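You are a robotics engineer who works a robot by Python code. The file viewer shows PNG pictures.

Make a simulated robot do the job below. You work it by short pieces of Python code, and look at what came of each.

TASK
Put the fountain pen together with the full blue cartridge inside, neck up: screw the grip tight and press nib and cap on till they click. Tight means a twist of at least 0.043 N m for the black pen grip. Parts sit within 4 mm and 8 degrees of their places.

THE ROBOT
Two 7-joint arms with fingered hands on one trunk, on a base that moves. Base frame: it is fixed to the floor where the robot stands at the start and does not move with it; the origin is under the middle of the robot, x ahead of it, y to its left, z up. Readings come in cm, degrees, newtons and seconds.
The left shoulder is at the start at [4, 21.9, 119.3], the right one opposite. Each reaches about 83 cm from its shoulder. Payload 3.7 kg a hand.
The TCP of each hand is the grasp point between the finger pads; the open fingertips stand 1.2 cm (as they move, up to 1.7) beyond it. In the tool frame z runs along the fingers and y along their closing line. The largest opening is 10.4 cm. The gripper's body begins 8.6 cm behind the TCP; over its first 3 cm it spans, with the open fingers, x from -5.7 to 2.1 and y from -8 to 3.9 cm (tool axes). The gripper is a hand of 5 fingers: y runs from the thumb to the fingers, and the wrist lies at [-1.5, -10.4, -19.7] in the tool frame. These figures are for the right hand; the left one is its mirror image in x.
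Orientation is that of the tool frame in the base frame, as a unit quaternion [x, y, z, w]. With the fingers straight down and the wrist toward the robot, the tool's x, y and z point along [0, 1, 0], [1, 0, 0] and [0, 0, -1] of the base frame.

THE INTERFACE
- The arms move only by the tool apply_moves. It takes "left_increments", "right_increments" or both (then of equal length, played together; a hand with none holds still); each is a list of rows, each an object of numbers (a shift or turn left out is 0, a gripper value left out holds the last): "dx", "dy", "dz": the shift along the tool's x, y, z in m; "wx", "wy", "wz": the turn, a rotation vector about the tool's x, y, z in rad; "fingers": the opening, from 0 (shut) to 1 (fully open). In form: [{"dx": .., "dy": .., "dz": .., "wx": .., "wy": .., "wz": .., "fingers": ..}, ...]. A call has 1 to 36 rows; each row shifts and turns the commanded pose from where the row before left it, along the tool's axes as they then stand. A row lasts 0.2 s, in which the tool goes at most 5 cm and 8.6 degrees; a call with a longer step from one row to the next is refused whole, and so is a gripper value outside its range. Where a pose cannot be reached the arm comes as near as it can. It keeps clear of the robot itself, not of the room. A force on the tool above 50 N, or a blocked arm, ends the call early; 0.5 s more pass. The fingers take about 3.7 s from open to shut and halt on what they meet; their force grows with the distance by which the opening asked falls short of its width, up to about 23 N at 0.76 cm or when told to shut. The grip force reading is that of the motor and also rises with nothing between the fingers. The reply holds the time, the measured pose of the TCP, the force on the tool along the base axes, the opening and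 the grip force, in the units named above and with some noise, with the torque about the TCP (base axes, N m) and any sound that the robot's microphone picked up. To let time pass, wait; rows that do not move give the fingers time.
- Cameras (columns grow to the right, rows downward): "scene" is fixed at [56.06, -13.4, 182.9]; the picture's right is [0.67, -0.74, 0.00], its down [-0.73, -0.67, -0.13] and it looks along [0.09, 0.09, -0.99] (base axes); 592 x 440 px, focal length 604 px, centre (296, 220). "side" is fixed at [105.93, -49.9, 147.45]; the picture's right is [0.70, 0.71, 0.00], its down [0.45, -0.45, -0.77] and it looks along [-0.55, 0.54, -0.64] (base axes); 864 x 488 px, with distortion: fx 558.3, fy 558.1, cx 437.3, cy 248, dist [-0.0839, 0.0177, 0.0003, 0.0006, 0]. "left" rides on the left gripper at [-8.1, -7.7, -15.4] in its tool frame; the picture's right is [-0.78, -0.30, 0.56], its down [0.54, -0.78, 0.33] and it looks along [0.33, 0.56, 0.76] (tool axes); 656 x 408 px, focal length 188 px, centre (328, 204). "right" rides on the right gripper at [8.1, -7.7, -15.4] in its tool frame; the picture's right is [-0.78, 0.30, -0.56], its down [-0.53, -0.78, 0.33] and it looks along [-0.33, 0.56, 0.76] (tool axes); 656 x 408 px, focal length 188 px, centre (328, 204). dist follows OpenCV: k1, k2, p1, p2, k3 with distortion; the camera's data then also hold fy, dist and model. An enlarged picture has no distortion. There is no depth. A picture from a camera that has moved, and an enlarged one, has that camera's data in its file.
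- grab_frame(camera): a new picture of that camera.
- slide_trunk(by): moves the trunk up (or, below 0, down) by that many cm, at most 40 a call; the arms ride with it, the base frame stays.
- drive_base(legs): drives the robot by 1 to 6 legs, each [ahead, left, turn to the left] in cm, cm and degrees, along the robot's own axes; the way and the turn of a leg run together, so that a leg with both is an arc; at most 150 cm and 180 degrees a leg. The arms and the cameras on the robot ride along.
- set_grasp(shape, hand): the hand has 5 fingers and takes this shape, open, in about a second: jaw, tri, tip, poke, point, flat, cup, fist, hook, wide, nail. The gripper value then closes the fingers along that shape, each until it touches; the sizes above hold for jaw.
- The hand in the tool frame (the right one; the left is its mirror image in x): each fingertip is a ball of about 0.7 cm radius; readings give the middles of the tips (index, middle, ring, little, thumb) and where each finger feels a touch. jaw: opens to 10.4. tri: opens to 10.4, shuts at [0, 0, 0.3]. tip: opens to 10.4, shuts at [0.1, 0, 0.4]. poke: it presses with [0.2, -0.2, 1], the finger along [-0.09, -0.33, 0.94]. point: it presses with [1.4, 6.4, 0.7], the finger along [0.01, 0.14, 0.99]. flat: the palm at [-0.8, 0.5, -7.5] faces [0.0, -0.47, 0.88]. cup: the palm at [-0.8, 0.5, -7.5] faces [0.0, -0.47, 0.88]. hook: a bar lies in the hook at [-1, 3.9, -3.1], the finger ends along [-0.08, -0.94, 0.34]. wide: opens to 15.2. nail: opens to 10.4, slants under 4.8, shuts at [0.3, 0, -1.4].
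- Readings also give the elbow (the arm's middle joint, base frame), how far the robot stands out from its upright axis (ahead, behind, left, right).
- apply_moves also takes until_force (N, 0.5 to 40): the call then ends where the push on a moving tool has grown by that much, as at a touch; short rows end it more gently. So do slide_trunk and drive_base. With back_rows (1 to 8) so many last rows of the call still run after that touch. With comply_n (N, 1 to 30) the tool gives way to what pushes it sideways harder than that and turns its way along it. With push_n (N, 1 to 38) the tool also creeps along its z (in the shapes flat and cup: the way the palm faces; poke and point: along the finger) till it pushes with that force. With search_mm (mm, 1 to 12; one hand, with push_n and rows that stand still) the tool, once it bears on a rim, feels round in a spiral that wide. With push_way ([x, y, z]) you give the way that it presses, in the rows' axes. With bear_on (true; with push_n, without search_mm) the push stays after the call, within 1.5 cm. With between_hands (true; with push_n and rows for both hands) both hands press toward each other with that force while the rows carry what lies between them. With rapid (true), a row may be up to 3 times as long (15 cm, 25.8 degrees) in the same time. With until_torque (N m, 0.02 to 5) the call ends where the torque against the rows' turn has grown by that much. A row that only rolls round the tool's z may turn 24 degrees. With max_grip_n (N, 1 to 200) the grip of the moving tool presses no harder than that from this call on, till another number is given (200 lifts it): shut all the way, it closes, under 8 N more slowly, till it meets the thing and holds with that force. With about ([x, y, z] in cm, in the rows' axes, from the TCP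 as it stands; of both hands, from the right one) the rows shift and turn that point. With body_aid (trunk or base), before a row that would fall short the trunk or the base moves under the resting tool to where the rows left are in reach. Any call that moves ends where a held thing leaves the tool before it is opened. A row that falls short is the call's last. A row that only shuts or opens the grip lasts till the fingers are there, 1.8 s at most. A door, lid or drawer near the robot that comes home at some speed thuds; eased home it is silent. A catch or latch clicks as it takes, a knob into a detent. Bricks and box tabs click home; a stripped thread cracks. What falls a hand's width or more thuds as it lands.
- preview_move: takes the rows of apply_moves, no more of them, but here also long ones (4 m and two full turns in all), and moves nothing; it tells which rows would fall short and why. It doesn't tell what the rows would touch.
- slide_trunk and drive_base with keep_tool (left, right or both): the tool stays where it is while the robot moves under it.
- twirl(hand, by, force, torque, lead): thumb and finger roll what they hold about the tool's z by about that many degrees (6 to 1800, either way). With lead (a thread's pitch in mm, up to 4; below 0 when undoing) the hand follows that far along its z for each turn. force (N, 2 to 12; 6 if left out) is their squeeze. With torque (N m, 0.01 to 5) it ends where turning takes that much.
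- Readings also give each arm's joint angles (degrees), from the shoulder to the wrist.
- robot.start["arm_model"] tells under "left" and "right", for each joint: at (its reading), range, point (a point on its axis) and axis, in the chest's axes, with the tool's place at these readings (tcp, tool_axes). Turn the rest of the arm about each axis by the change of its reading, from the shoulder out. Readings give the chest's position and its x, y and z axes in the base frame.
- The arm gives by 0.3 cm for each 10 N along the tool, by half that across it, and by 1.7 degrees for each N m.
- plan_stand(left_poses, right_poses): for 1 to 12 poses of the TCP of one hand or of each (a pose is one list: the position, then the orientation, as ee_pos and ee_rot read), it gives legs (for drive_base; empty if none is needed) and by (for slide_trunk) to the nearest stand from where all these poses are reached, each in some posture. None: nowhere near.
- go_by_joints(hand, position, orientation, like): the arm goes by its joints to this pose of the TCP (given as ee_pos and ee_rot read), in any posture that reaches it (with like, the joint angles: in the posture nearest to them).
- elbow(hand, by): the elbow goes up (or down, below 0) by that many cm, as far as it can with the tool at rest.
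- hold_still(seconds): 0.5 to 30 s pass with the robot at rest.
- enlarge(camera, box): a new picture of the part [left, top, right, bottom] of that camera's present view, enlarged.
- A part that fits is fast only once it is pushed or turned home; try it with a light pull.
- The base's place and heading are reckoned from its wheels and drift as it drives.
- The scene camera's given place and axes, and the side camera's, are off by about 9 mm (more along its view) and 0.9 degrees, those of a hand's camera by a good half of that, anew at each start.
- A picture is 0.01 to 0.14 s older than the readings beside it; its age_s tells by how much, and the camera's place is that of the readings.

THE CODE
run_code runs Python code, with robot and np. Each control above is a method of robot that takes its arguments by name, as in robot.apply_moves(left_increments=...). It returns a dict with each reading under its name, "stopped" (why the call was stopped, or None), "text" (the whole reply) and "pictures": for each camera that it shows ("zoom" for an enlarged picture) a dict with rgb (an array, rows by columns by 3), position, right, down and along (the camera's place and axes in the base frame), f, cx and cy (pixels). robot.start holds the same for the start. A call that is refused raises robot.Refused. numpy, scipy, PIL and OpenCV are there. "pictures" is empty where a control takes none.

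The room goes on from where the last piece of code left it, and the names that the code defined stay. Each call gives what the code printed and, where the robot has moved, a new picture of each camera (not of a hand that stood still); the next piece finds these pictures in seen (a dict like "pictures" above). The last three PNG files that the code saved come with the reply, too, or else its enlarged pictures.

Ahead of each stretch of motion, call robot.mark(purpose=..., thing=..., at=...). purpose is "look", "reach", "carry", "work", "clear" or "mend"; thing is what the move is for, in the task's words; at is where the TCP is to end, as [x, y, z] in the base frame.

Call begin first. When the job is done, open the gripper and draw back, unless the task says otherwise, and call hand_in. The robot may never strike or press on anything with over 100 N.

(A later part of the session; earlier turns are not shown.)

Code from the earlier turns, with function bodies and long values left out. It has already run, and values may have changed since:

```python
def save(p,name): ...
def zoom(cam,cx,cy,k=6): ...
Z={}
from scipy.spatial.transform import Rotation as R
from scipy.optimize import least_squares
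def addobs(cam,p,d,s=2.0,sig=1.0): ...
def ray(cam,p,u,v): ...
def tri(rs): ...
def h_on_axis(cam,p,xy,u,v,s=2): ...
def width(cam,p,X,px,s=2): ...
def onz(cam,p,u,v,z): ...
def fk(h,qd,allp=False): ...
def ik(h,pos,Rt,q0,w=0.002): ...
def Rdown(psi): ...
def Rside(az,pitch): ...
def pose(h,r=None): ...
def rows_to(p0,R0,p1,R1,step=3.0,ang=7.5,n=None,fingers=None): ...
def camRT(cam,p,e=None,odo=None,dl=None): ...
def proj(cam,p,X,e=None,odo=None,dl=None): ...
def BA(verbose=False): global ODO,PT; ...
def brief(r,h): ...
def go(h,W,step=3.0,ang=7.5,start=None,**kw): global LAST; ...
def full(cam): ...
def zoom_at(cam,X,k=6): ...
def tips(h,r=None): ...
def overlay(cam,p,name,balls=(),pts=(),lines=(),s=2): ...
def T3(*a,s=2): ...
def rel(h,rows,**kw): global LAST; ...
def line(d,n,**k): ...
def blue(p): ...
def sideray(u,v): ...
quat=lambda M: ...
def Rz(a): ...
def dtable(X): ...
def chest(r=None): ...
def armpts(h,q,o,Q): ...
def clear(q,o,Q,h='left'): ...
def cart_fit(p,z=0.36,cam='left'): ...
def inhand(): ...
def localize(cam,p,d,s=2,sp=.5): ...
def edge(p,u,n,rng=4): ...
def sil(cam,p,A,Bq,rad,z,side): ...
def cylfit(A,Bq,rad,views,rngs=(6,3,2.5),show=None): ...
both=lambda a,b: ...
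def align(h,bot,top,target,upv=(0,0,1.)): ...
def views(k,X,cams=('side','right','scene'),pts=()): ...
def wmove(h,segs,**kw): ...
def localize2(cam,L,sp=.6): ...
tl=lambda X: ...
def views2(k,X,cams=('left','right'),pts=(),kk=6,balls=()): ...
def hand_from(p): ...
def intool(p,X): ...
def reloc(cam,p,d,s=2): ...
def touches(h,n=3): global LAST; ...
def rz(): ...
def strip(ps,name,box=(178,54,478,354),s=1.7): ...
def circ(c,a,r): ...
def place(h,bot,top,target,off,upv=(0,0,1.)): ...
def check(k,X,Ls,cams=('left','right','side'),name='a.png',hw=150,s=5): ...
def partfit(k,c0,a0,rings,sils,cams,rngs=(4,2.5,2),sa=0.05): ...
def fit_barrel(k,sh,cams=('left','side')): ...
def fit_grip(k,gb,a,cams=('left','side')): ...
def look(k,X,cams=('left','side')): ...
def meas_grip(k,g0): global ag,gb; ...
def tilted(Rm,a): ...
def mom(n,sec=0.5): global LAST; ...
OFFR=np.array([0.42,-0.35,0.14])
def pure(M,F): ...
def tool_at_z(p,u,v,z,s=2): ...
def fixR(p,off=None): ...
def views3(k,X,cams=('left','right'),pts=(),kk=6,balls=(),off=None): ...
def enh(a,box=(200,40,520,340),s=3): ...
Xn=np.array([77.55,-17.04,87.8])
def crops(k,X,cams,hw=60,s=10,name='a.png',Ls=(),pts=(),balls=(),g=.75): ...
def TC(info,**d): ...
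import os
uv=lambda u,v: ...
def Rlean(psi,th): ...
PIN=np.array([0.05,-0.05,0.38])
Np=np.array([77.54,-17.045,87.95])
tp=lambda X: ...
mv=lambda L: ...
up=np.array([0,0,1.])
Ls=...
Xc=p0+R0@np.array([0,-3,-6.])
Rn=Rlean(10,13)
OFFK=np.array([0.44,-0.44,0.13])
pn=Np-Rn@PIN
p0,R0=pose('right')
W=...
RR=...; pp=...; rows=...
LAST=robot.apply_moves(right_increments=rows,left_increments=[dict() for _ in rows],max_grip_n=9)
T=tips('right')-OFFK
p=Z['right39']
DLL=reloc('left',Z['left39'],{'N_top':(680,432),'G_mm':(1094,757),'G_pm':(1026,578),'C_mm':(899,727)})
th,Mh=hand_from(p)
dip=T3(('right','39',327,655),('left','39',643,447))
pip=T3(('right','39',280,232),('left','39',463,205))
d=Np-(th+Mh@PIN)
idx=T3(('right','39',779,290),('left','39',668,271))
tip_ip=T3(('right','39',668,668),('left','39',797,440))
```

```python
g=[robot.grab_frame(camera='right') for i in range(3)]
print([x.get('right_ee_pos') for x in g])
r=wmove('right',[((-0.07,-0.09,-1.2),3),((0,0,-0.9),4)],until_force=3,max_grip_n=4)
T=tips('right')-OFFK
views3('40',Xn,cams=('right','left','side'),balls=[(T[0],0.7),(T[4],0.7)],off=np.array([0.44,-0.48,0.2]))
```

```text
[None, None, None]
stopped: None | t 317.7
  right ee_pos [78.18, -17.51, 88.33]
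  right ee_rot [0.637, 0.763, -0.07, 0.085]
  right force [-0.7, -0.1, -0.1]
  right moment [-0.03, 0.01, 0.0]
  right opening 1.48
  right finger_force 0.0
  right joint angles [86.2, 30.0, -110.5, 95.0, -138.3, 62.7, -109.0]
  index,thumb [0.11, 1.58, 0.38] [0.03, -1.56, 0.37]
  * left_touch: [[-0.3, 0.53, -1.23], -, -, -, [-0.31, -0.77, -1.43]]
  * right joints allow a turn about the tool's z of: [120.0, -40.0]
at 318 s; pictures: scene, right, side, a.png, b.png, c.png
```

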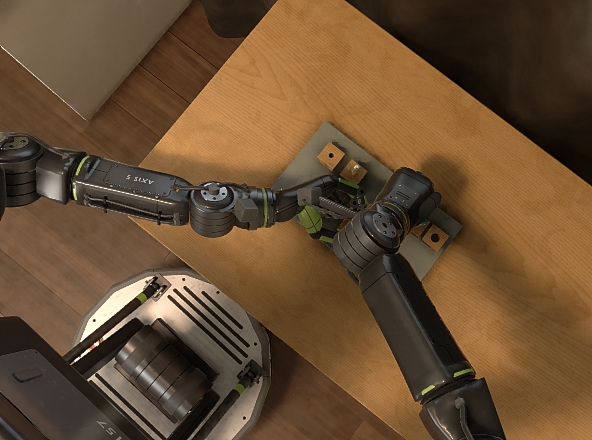

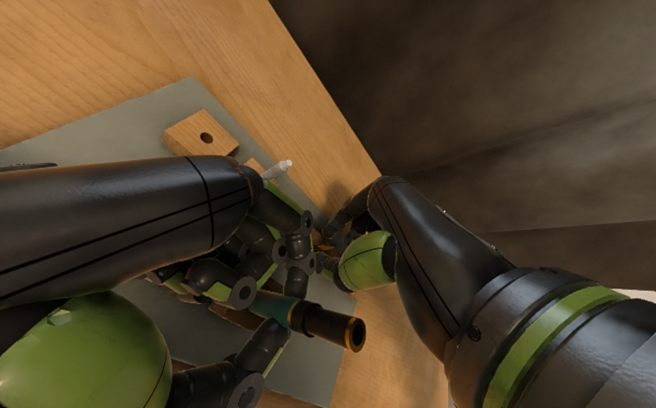

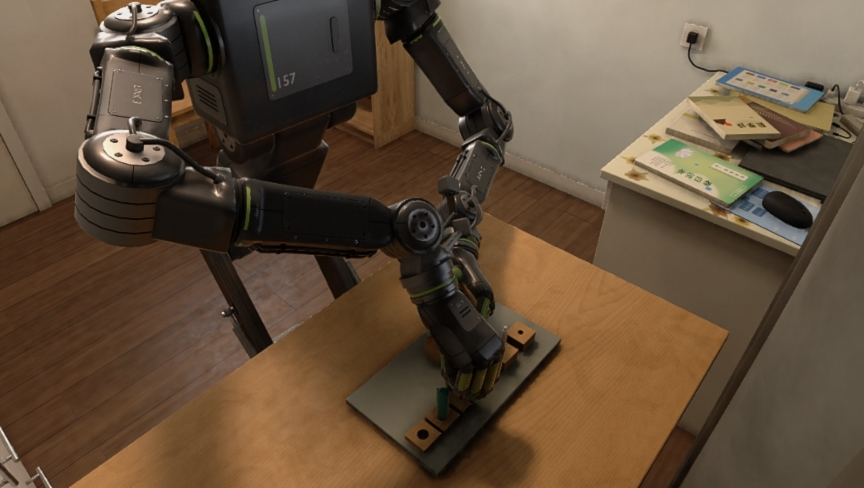

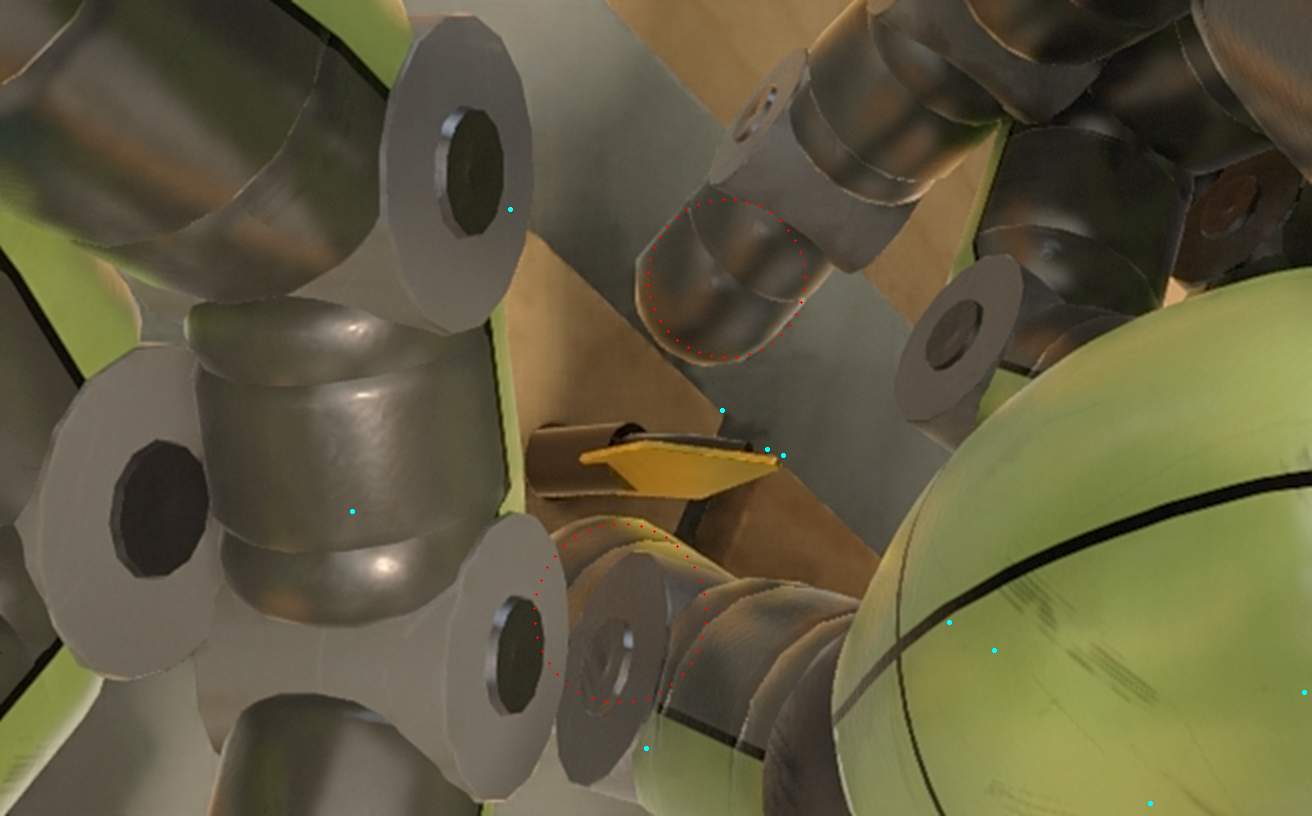

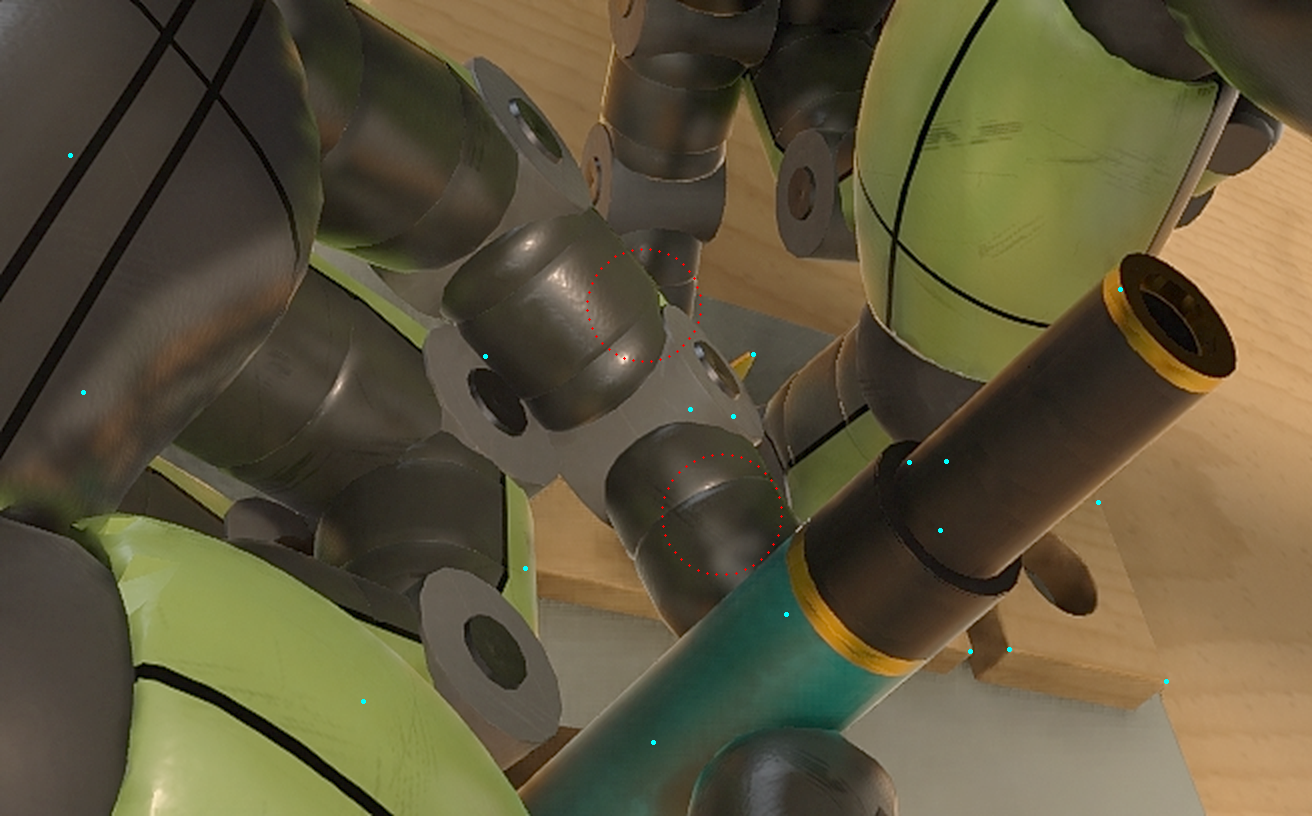

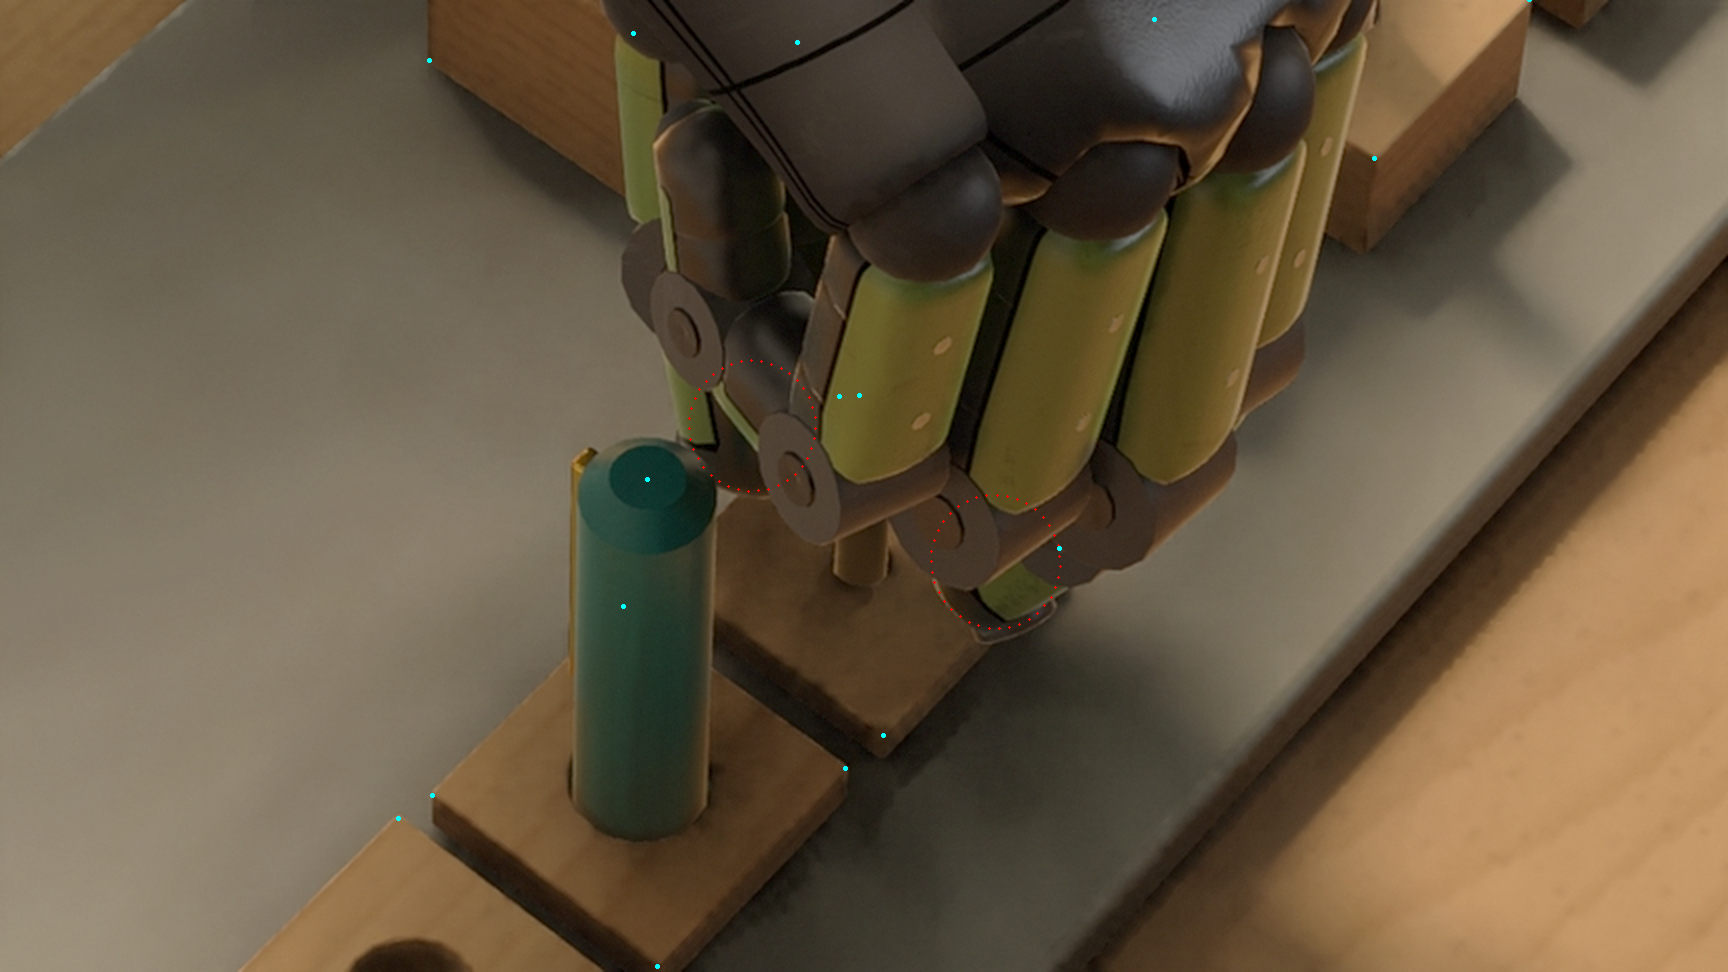

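```python
p=Z['right40']
reloc('right',p,{'N_pm':(724,413),'N_top':(778,462)})
th2,Mh2=hand_from(p); print('hand',th2,'off',pose('right')[0]-th2,'pinch',th2+Mh2@PIN,'nib in tool',intool(p,Np))
# displacement from fixed cameras
md=T3(('right','39',1012,343),('left','39',852,134))[0]
o,dv=ray('side',Z['side39'],797/2,412/2); lp=o+dv*((th+Mh@np.array([-5.2,2.3,-4.5])-o)@dv)
f=lambda d: np.concatenate([proj('left',Z['left40'],md+d)*2-[801,192],proj('side',Z['side40'],lp+d)*2-[795,479]])
o=least_squares(f,np.array([0,0,-2.])); print(o.x,o.fun,'hand',th+o.x,'pinch',th+o.x+Mh@PIN)
```

```text
right change [ 0.06 -0.06  0.  ] [-0.05 -0.09 -0.01] res 2.1
hand [ 77.77699018 -17.01264939  88.16072865] off [ 0.40300982 -0.49735061  0.16927135] pinch [ 77.73382568 -17.05509639  87.7789876 ] nib in tool [ 0.06 -0.24  0.2 ]
[ 0.05629998 -0.05118212 -2.29540812] [ 0.94305352  1.12289551  1.2917696  -0.15011178] hand [ 77.71542987 -16.96110969  88.23486638] pinch [ 77.67132166 -17.00339481  87.853189  ]
at 318 s; pictures: none, as the robot has not moved
```

```python
Rr=pose('right')[1]
rows=line(Rr.T@np.array([-0.13,-0.025,0.10]),2)+[dict(),dict(fingers=0.0),dict(),dict(),dict()]
r=rel('right',rows,max_grip_n=4)
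T=tips('right')-OFFK
views3('41',Xn,cams=('right','side'),balls=[(T[0],0.7),(T[4],0.7)],off=np.array([0.43,-0.5,0.15]))
```

```text
stopped: None | t 319.8
  right ee_pos [77.81, -17.51, 88.66]
  right ee_rot [0.637, 0.763, -0.07, 0.085]
  right force [0.0, 0.1, 1.2]
  right moment [0.03, -0.04, -0.01]
  right opening 0.0
  right finger_force 3.9
  right joint angles [86.4, 30.3, -110.5, 95.7, -138.3, 63.1, -108.7]
  index,thumb [0.13, 0.87, 0.48] [-0.17, -0.59, 0.44]
  * left_mean force: [-0.01, 0.15, 0.05]
  * left_touch: [[-0.33, 0.5, -1.32], -, -, -, [-0.29, -0.8, -1.36]]
  * right_mean force: [-0.01, -0.29, -0.04]
  * right_touch: [[0.06, 0.27, 0.58], -, -, -, [-0.01, -0.05, 0.32]]
  * right joints allow a turn about the tool's z of: [120.0, -40.0]
at 320 s; pictures: scene, right, side, a.png, b.png
```

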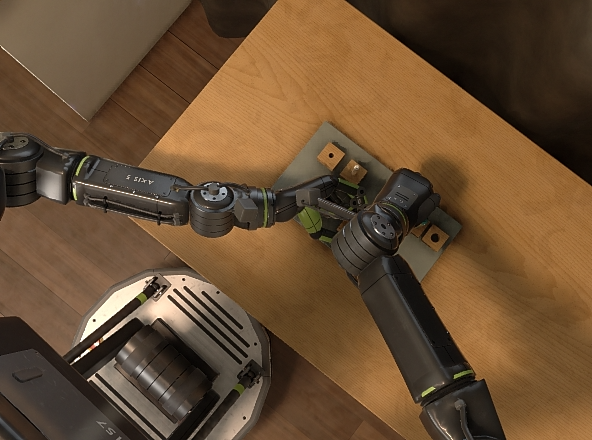

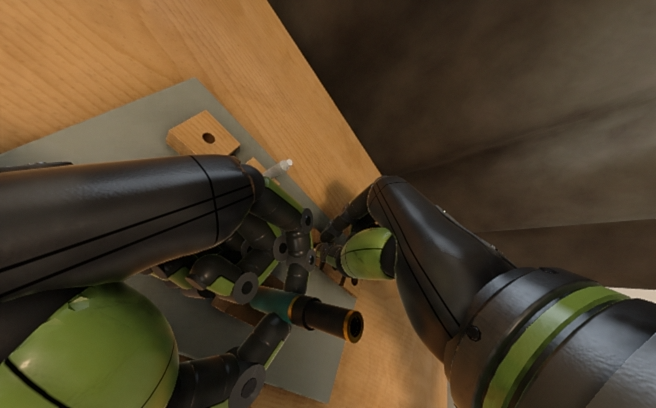

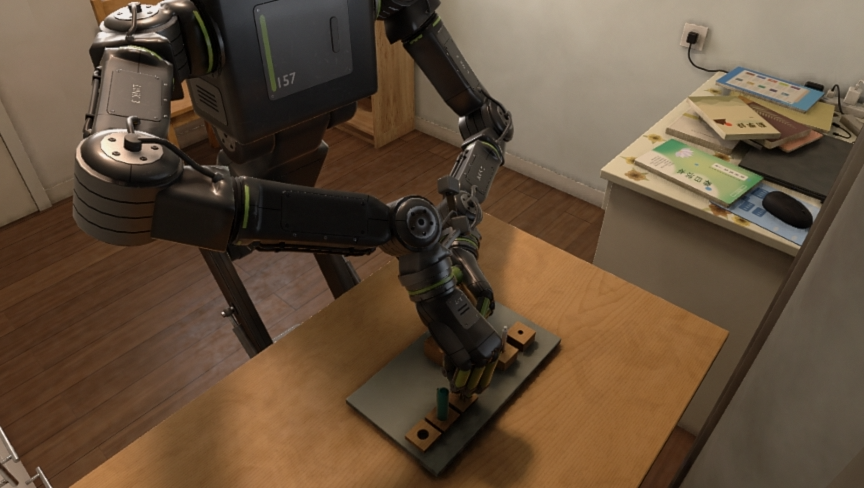

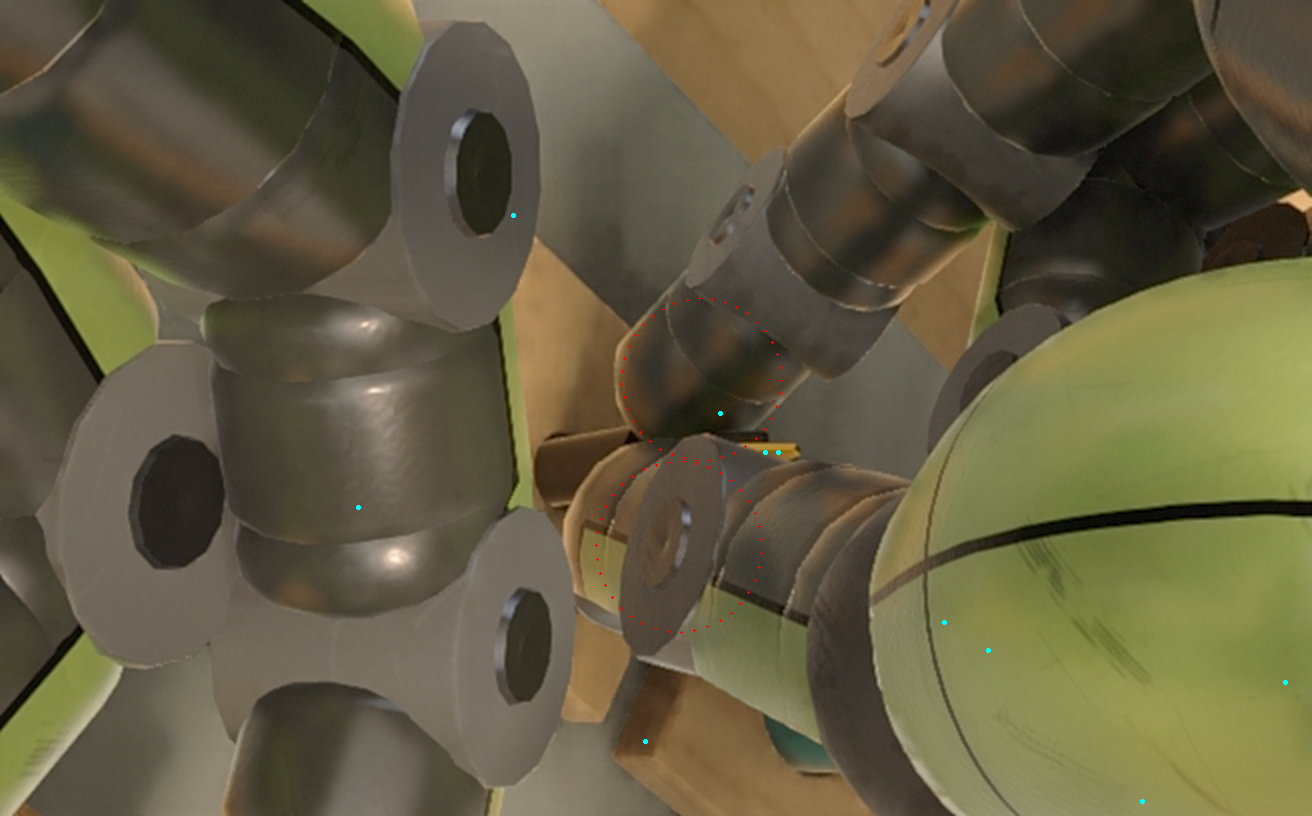

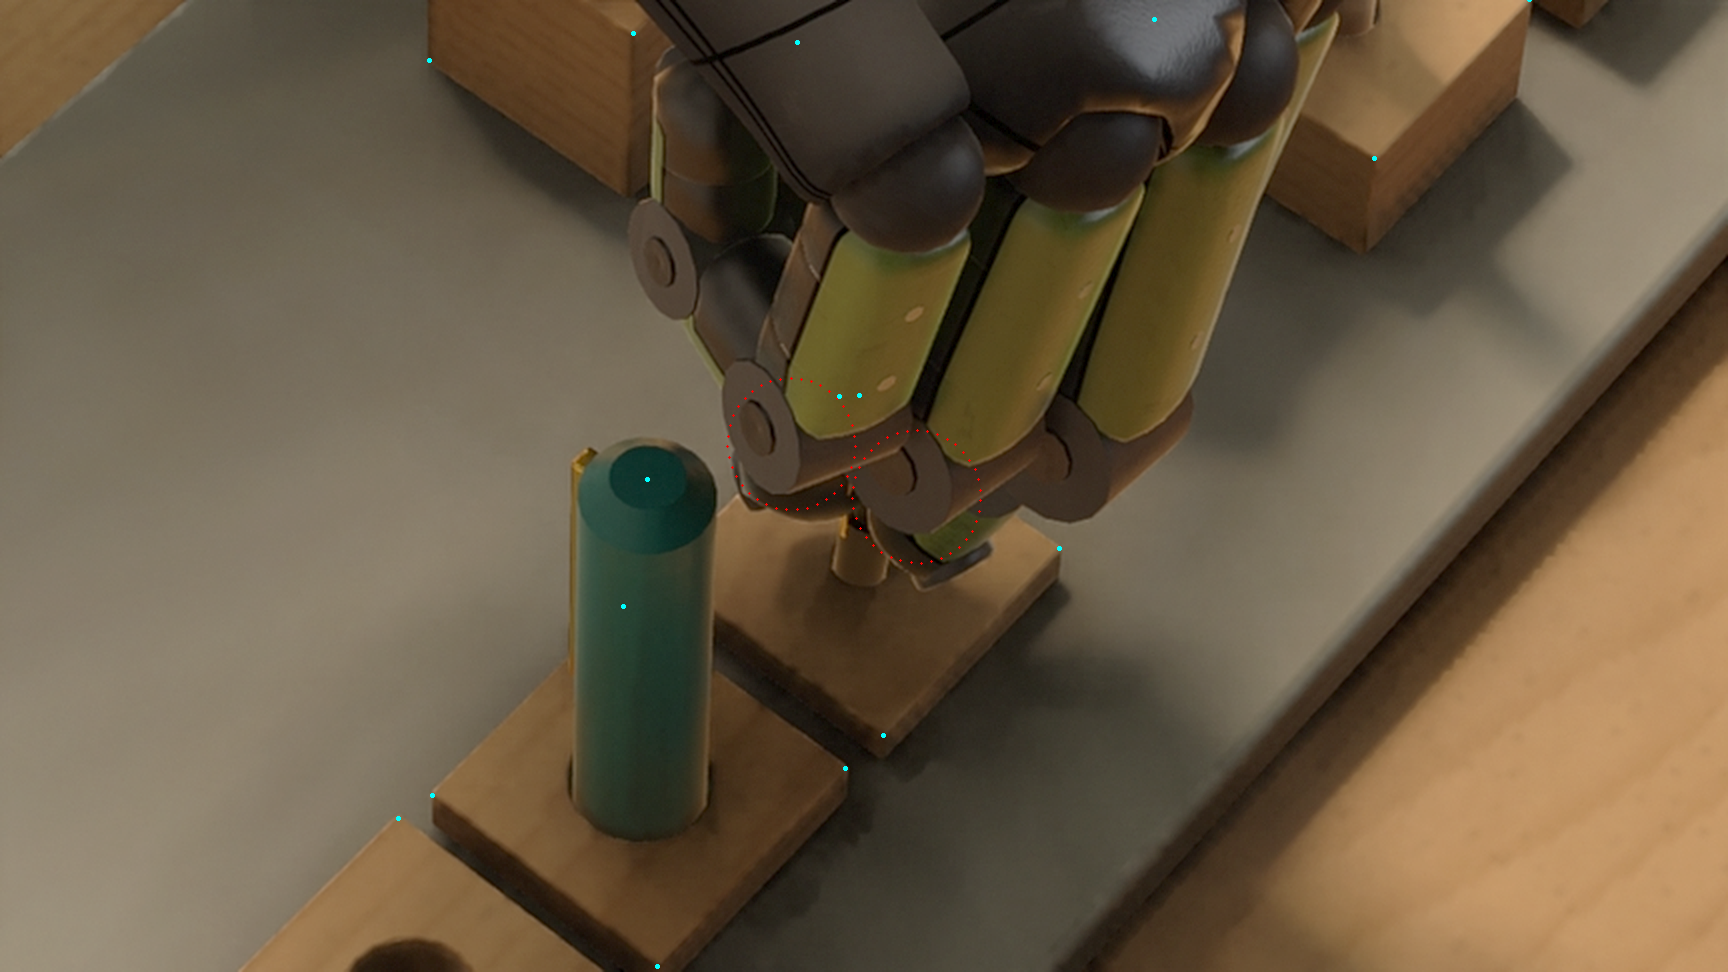

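```python
robot.mark(purpose="carry",thing="nib",at=[70.7,-13.9,100.5])
r=wmove('right',[((0,0,0.8),4),((0,0,2.0),3)])
views3('42',Xn+[0,0,2.6],cams=('right','left','side'),off=np.array([0.43,-0.5,0.17]))
```

```text
stopped: None | t 321.6
  right ee_pos [77.78, -17.48, 91.5]
  right ee_rot [0.637, 0.763, -0.07, 0.085]
  right force [-1.3, -0.1, -0.7]
  right moment [0.0, -0.03, 0.02]
  right opening 0.0
  right finger_force 4.0
  right joint angles [89.5, 31.4, -109.3, 98.1, -135.2, 65.1, -110.4]
  index,thumb [0.13, 0.87, 0.48] [0.0, -0.6, 0.39]
  * left_touch: [[-0.27, 0.57, -1.28], -, -, -, [-0.29, -0.71, -1.4]]
  * right_touch: [[0.09, 0.28, 0.53], -, -, -, [-0.02, 0.02, 0.45]]
  * right joints allow a turn about the tool's z of: [130.0, -40.0]
at 322 s; pictures: scene, right, side, a.png, b.png, c.png
```

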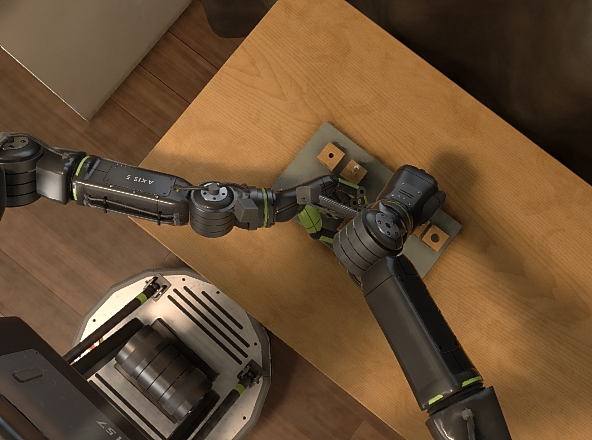

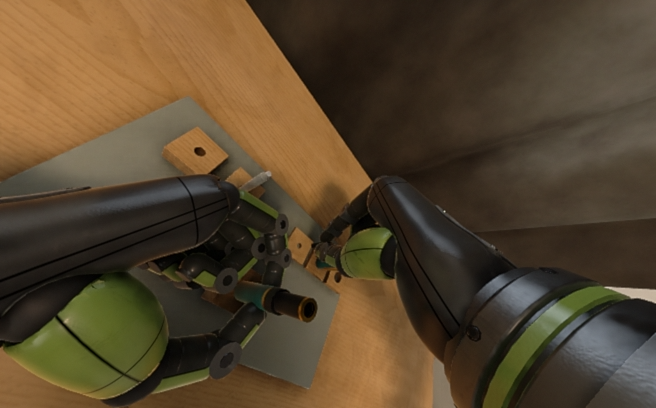

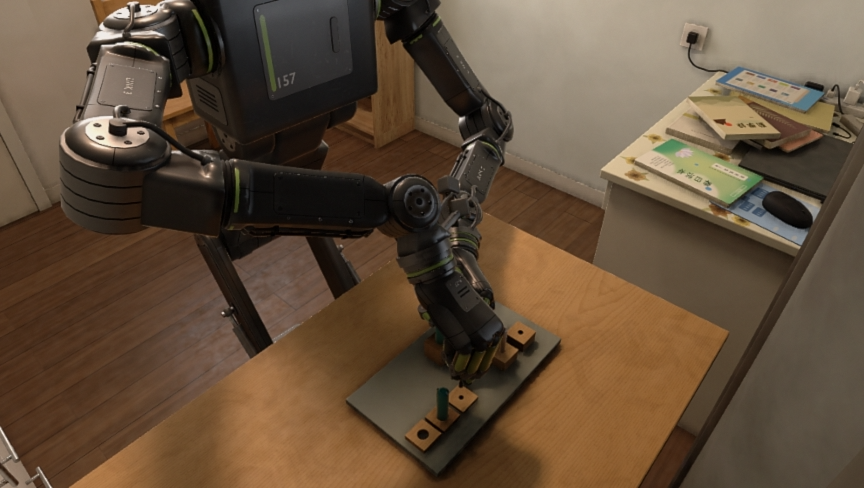

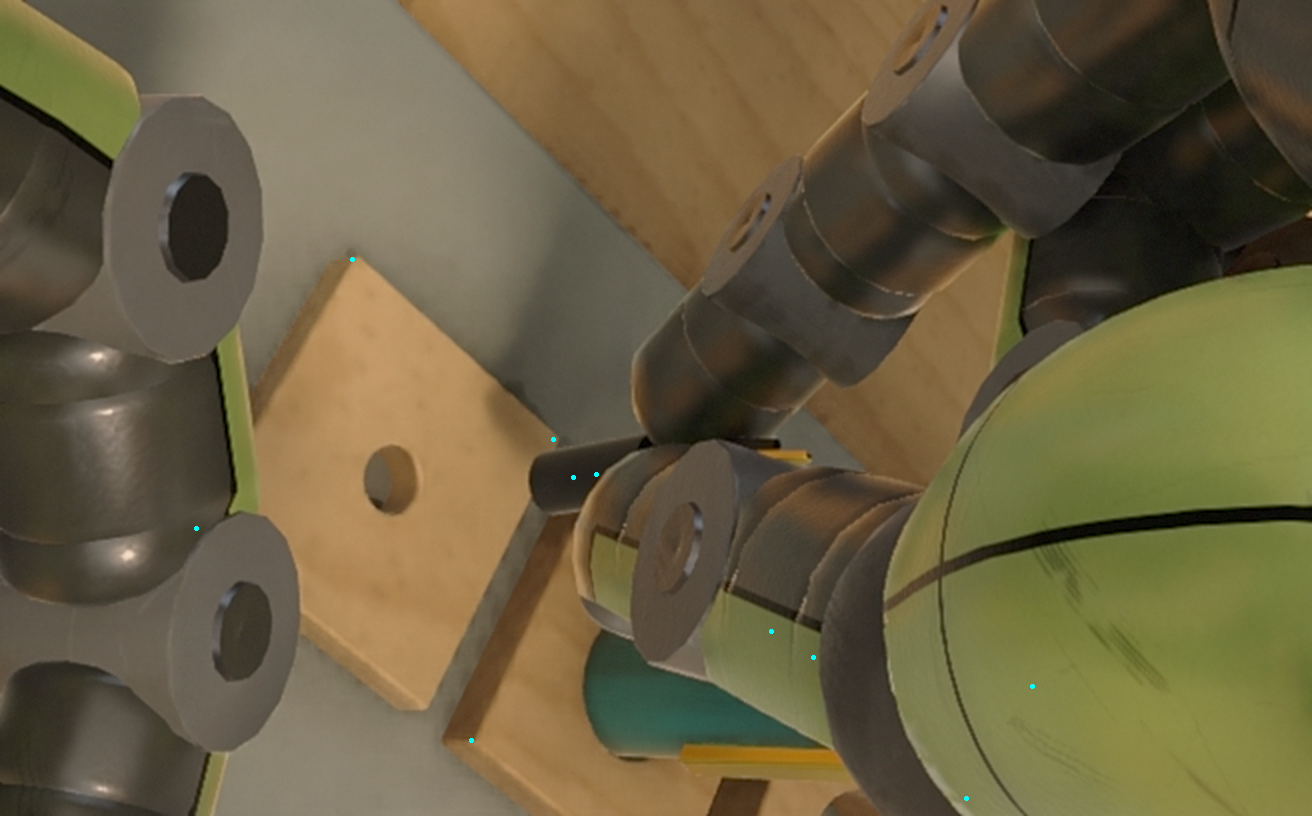

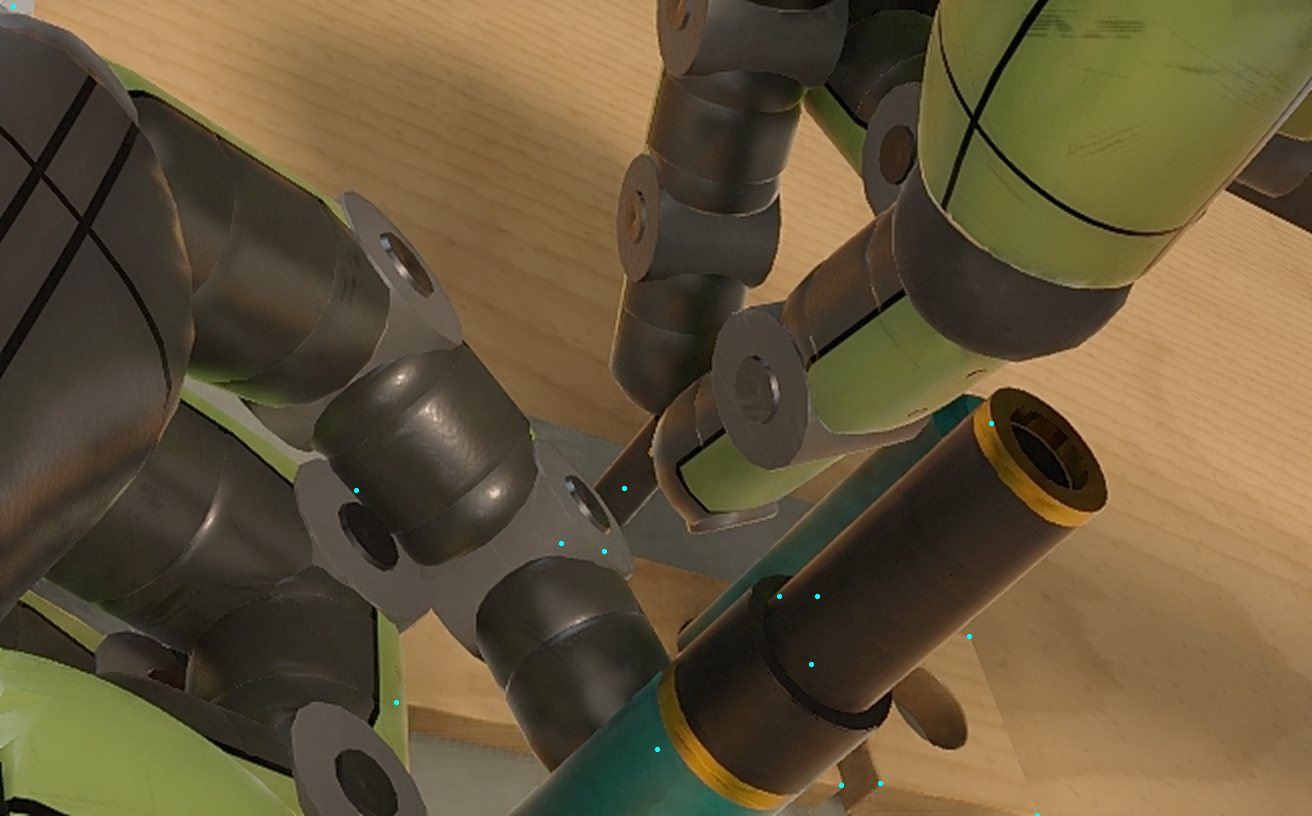

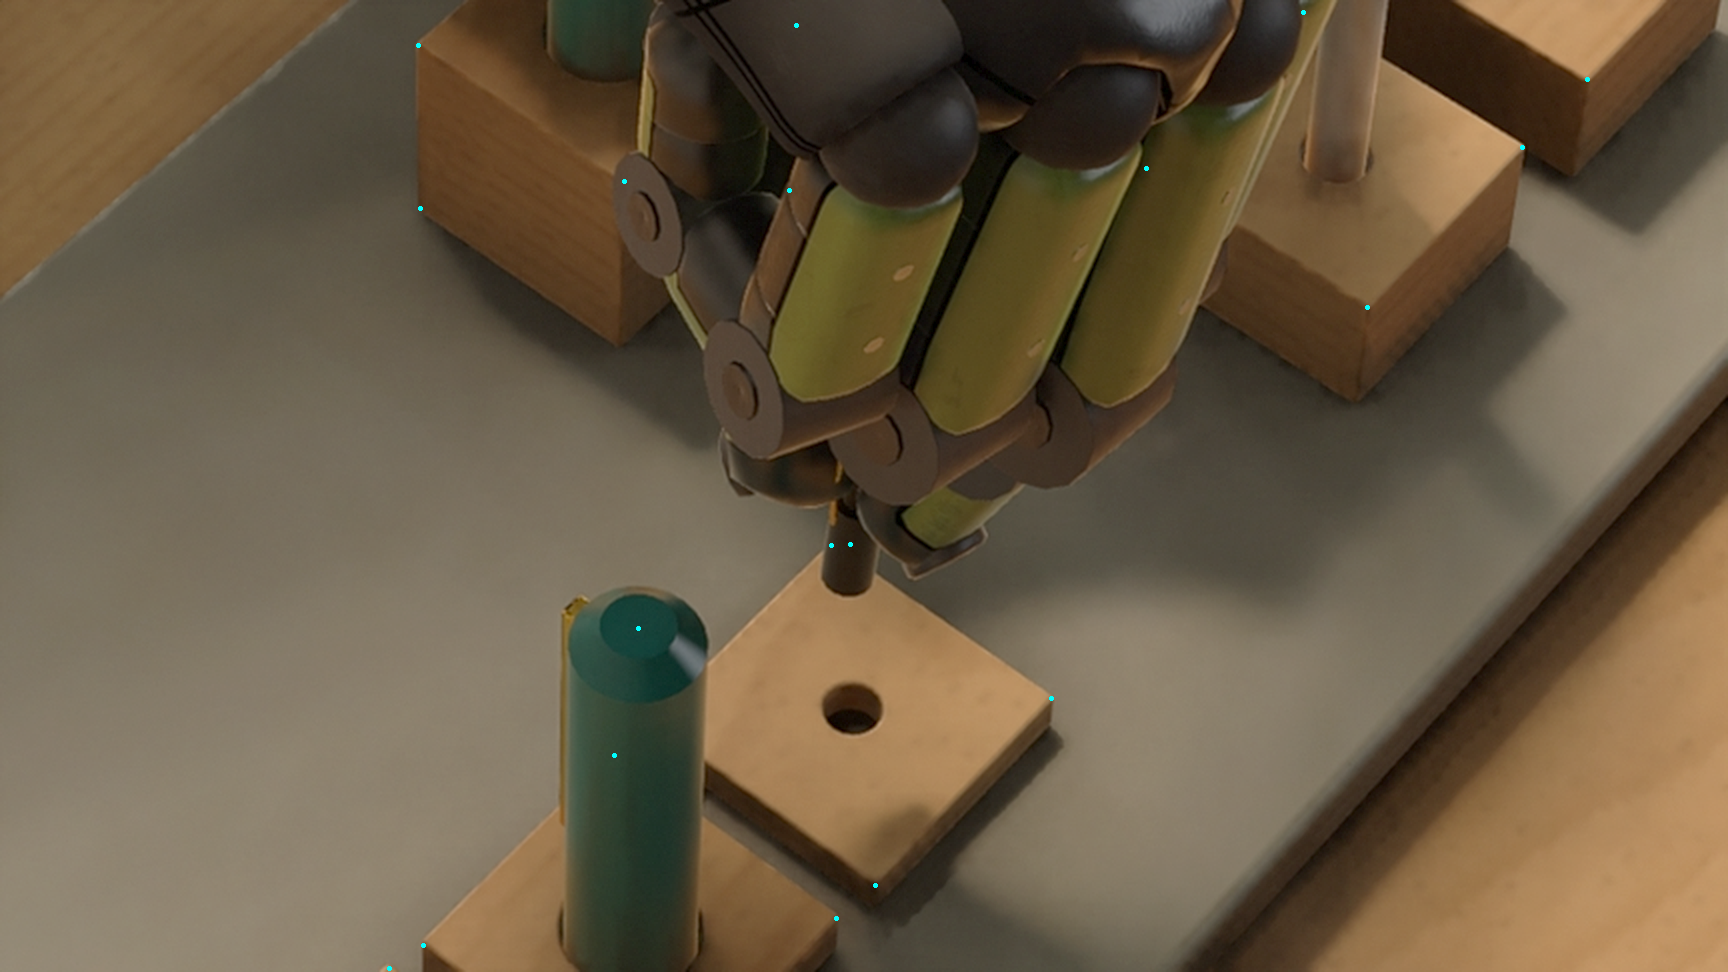

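```python
p=Z['right42']; PT.pop('N_top',None)
reloc('right',p,{'N_pp':(356,256),'N_pm':(558,435),'C_mp':(474,741)})
th,Mh=hand_from(p); off42=pose('right')[0]-th; print(off42)
def fit_axis(obs,x0,lines=()):
    # obs: (cam,key,u,v,s along axis, weight); lines: (cam,key,u,v) a pixel on the axis
    def ax(x): a=np.array([x[3],x[4],1.]); return a/np.linalg.norm(a)
    def f(x):
        a=ax(x); r=[]
        for c,k,u,v,s_,w in obs: r+=list(w*(proj(c,Z[c+k],x[:3]+a*s_)*2-[u,v]))
        for c,k,u,v in lines:
            A=proj(c,Z[c+k],x[:3])*2;Bq=proj(c,Z[c+k],x[:3]+a)*2; d=(Bq-A)/np.linalg.norm(Bq-A); r.append(d[0]*(v-A[1])-d[1]*(u-A[0]))
        return np.array(r)
    o=least_squares(f,list(x0)+[0,0]); print('res',o.fun.round(1)); return o.x[:3],ax(o.x)
nb,na=fit_axis([('right','42',556,484,0,1),('side','42',848,575,0,1),('right','42',777,444,2.9,1)],[77.5,-17,88.8],lines=[('side','42',851,530),('left','42',610,504),('left','42',640,468)])
print(nb,na,np.degrees(np.arccos(na[2])),'in tool',intool(p,nb),(na@Mh).round(3))
check('42',nb+na*1.2,[circ(nb,na,.285),circ(nb+na*1.5,na,.285),[nb,nb+na*2.9]],hw=170,s=3.8)
Z['right42b']=zoom_at('right',np.array([70.2,-13.5,95.8])+OFFR,5); fixR(Z['right42b'],off42); overlay('right',Z['right42b'],'b.png')
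os.remove('c.png')
```

```text
right change [-0.03  0.03  0.06] [-0.01 -0.03 -0.03] res 1.1
[ 0.43201317 -0.46941029  0.24869726]
res [-0.9 -4.1 -1.2 -0.7 -0.3 -0.3 -1.8 -2.9 -3.8]
[ 77.49568514 -17.14510815  88.83864026] [0.02488284 0.04607831 0.99862788] 3.0018162161247366 in tool [0.37 0.12 2.39] [-0.179  0.033 -0.983]
at 322 s; pictures: a.png, b.png
```

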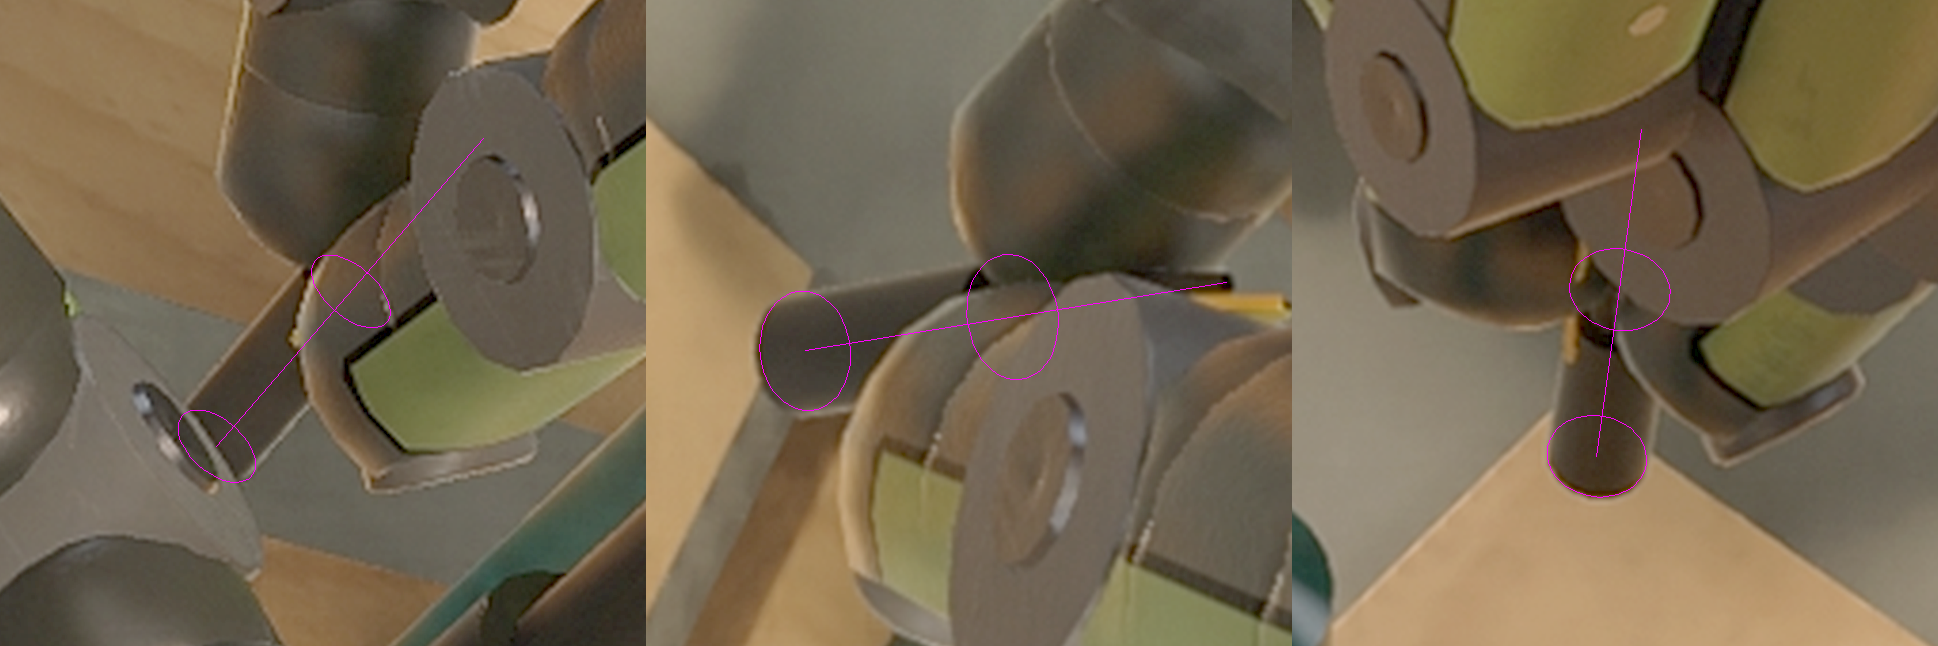

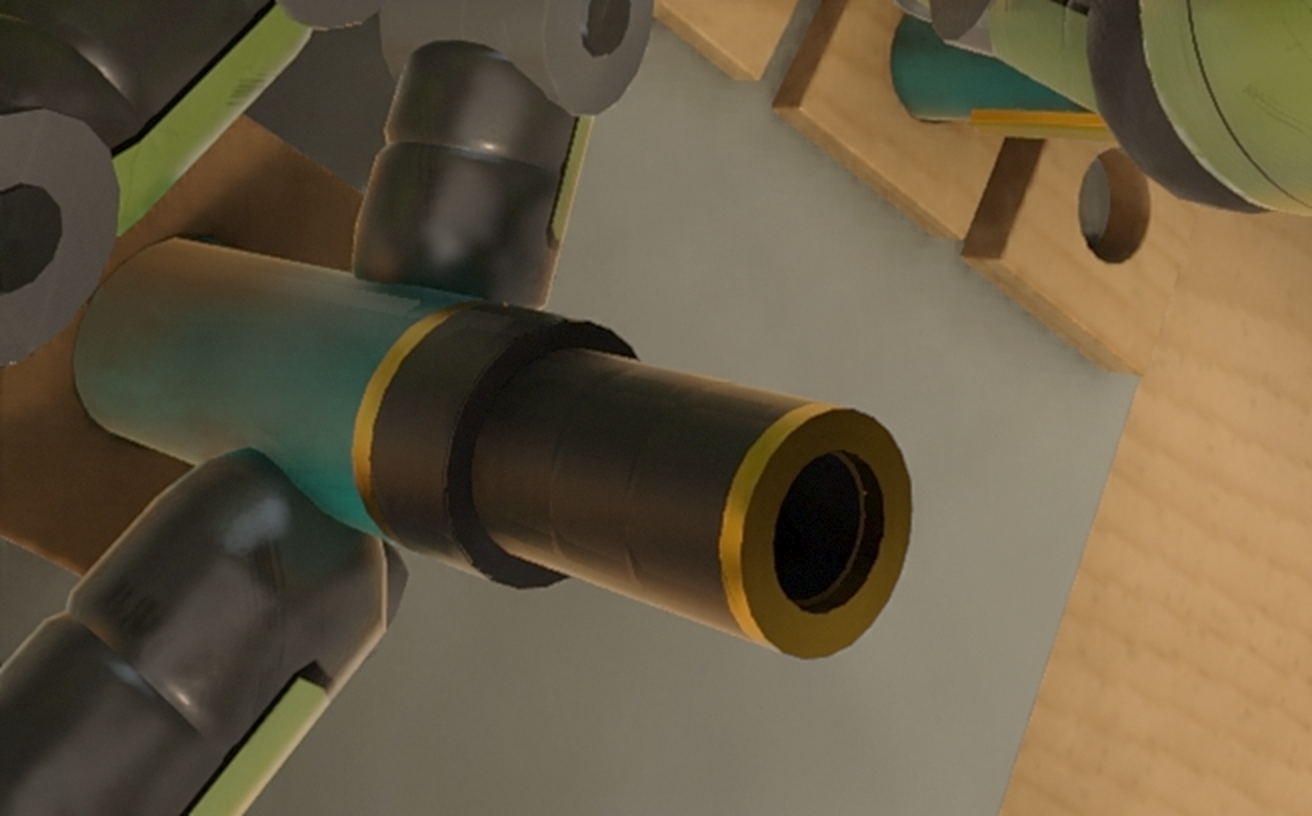

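```python
gm=T3(('right','42b',829,532),('left','42',1048,450)); gc=T3(('right','42b',552,452),('left','42',820,652)); print(gm,gc)
gm=gm[0]; ga=gm-np.array([70.26,-13.65,87.0]); ga/=np.linalg.norm(ga); print(ga)
p0,R0=pose('right')
nbt=(nb-th)@Mh; nat=na@Mh
Rq=R.from_rotvec([0,0,np.radians(14)]).as_matrix()@R0
c=np.cross(Rq@nat,ga); R1=R.from_rotvec(c).as_matrix()@Rq
p1=gm+ga*0.6-R1@nbt+np.array([0.42,-0.42,0.2]); print(p1)
robot.mark(purpose="carry",thing="nib",at=p1.round(2).tolist())
Rm=R0@R.from_rotvec(0.5*R.from_matrix(R0.T@R1).as_rotvec()).as_matrix()
r=go('right',[(p0+[0,0,5.0],R0,None,1.7),(np.array([76.2,-16.7,101.0]),Rm,None,1.7),(p1+[1.5,-0.7,1.6],R1,None,1.7),(p1+[0,0,0.7],R1,None,0.7),(p1,R1,None,0.25)])
views3('43',gm+[0,0,0.8],cams=('right','left','side'),off=np.array([0.42,-0.42,0.2]))
```

```text
(array([ 70.0333691 , -13.37055687,  97.27761415]), [0.003, 0.003]) (array([ 70.05945332, -13.39143307,  94.80238375]), [0.006, 0.006])
[-0.02203743  0.02717285  0.99938781]
[ 70.17984501 -13.73649782 100.48398161]
stopped: None | t 325.2
  right ee_pos [70.26, -13.74, 100.41]
  right ee_rot [0.541, 0.833, -0.044, 0.102]
  right force [-1.2, -0.8, 0.3]
  right moment [0.04, 0.02, -0.02]
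  right opening 0.0
  right finger_force 4.1
  right joint angles [99.8, 36.6, -105.4, 119.4, -129.7, 70.0, -114.0]
  index,thumb [0.13, 0.87, 0.48] [0.0, -0.6, 0.39]
  * left_touch: [[-0.3, 0.51, -1.32], -, -, -, [-0.27, -0.83, -1.39]]
  * right_touch: [[0.13, 0.31, 0.42], -, -, -, [0.05, 0.02, 0.46]]
  * right joints allow a turn about the tool's z of: [310.0, -40.0]
at 325 s; pictures: scene, right, side, a.png, b.png, c.png
```

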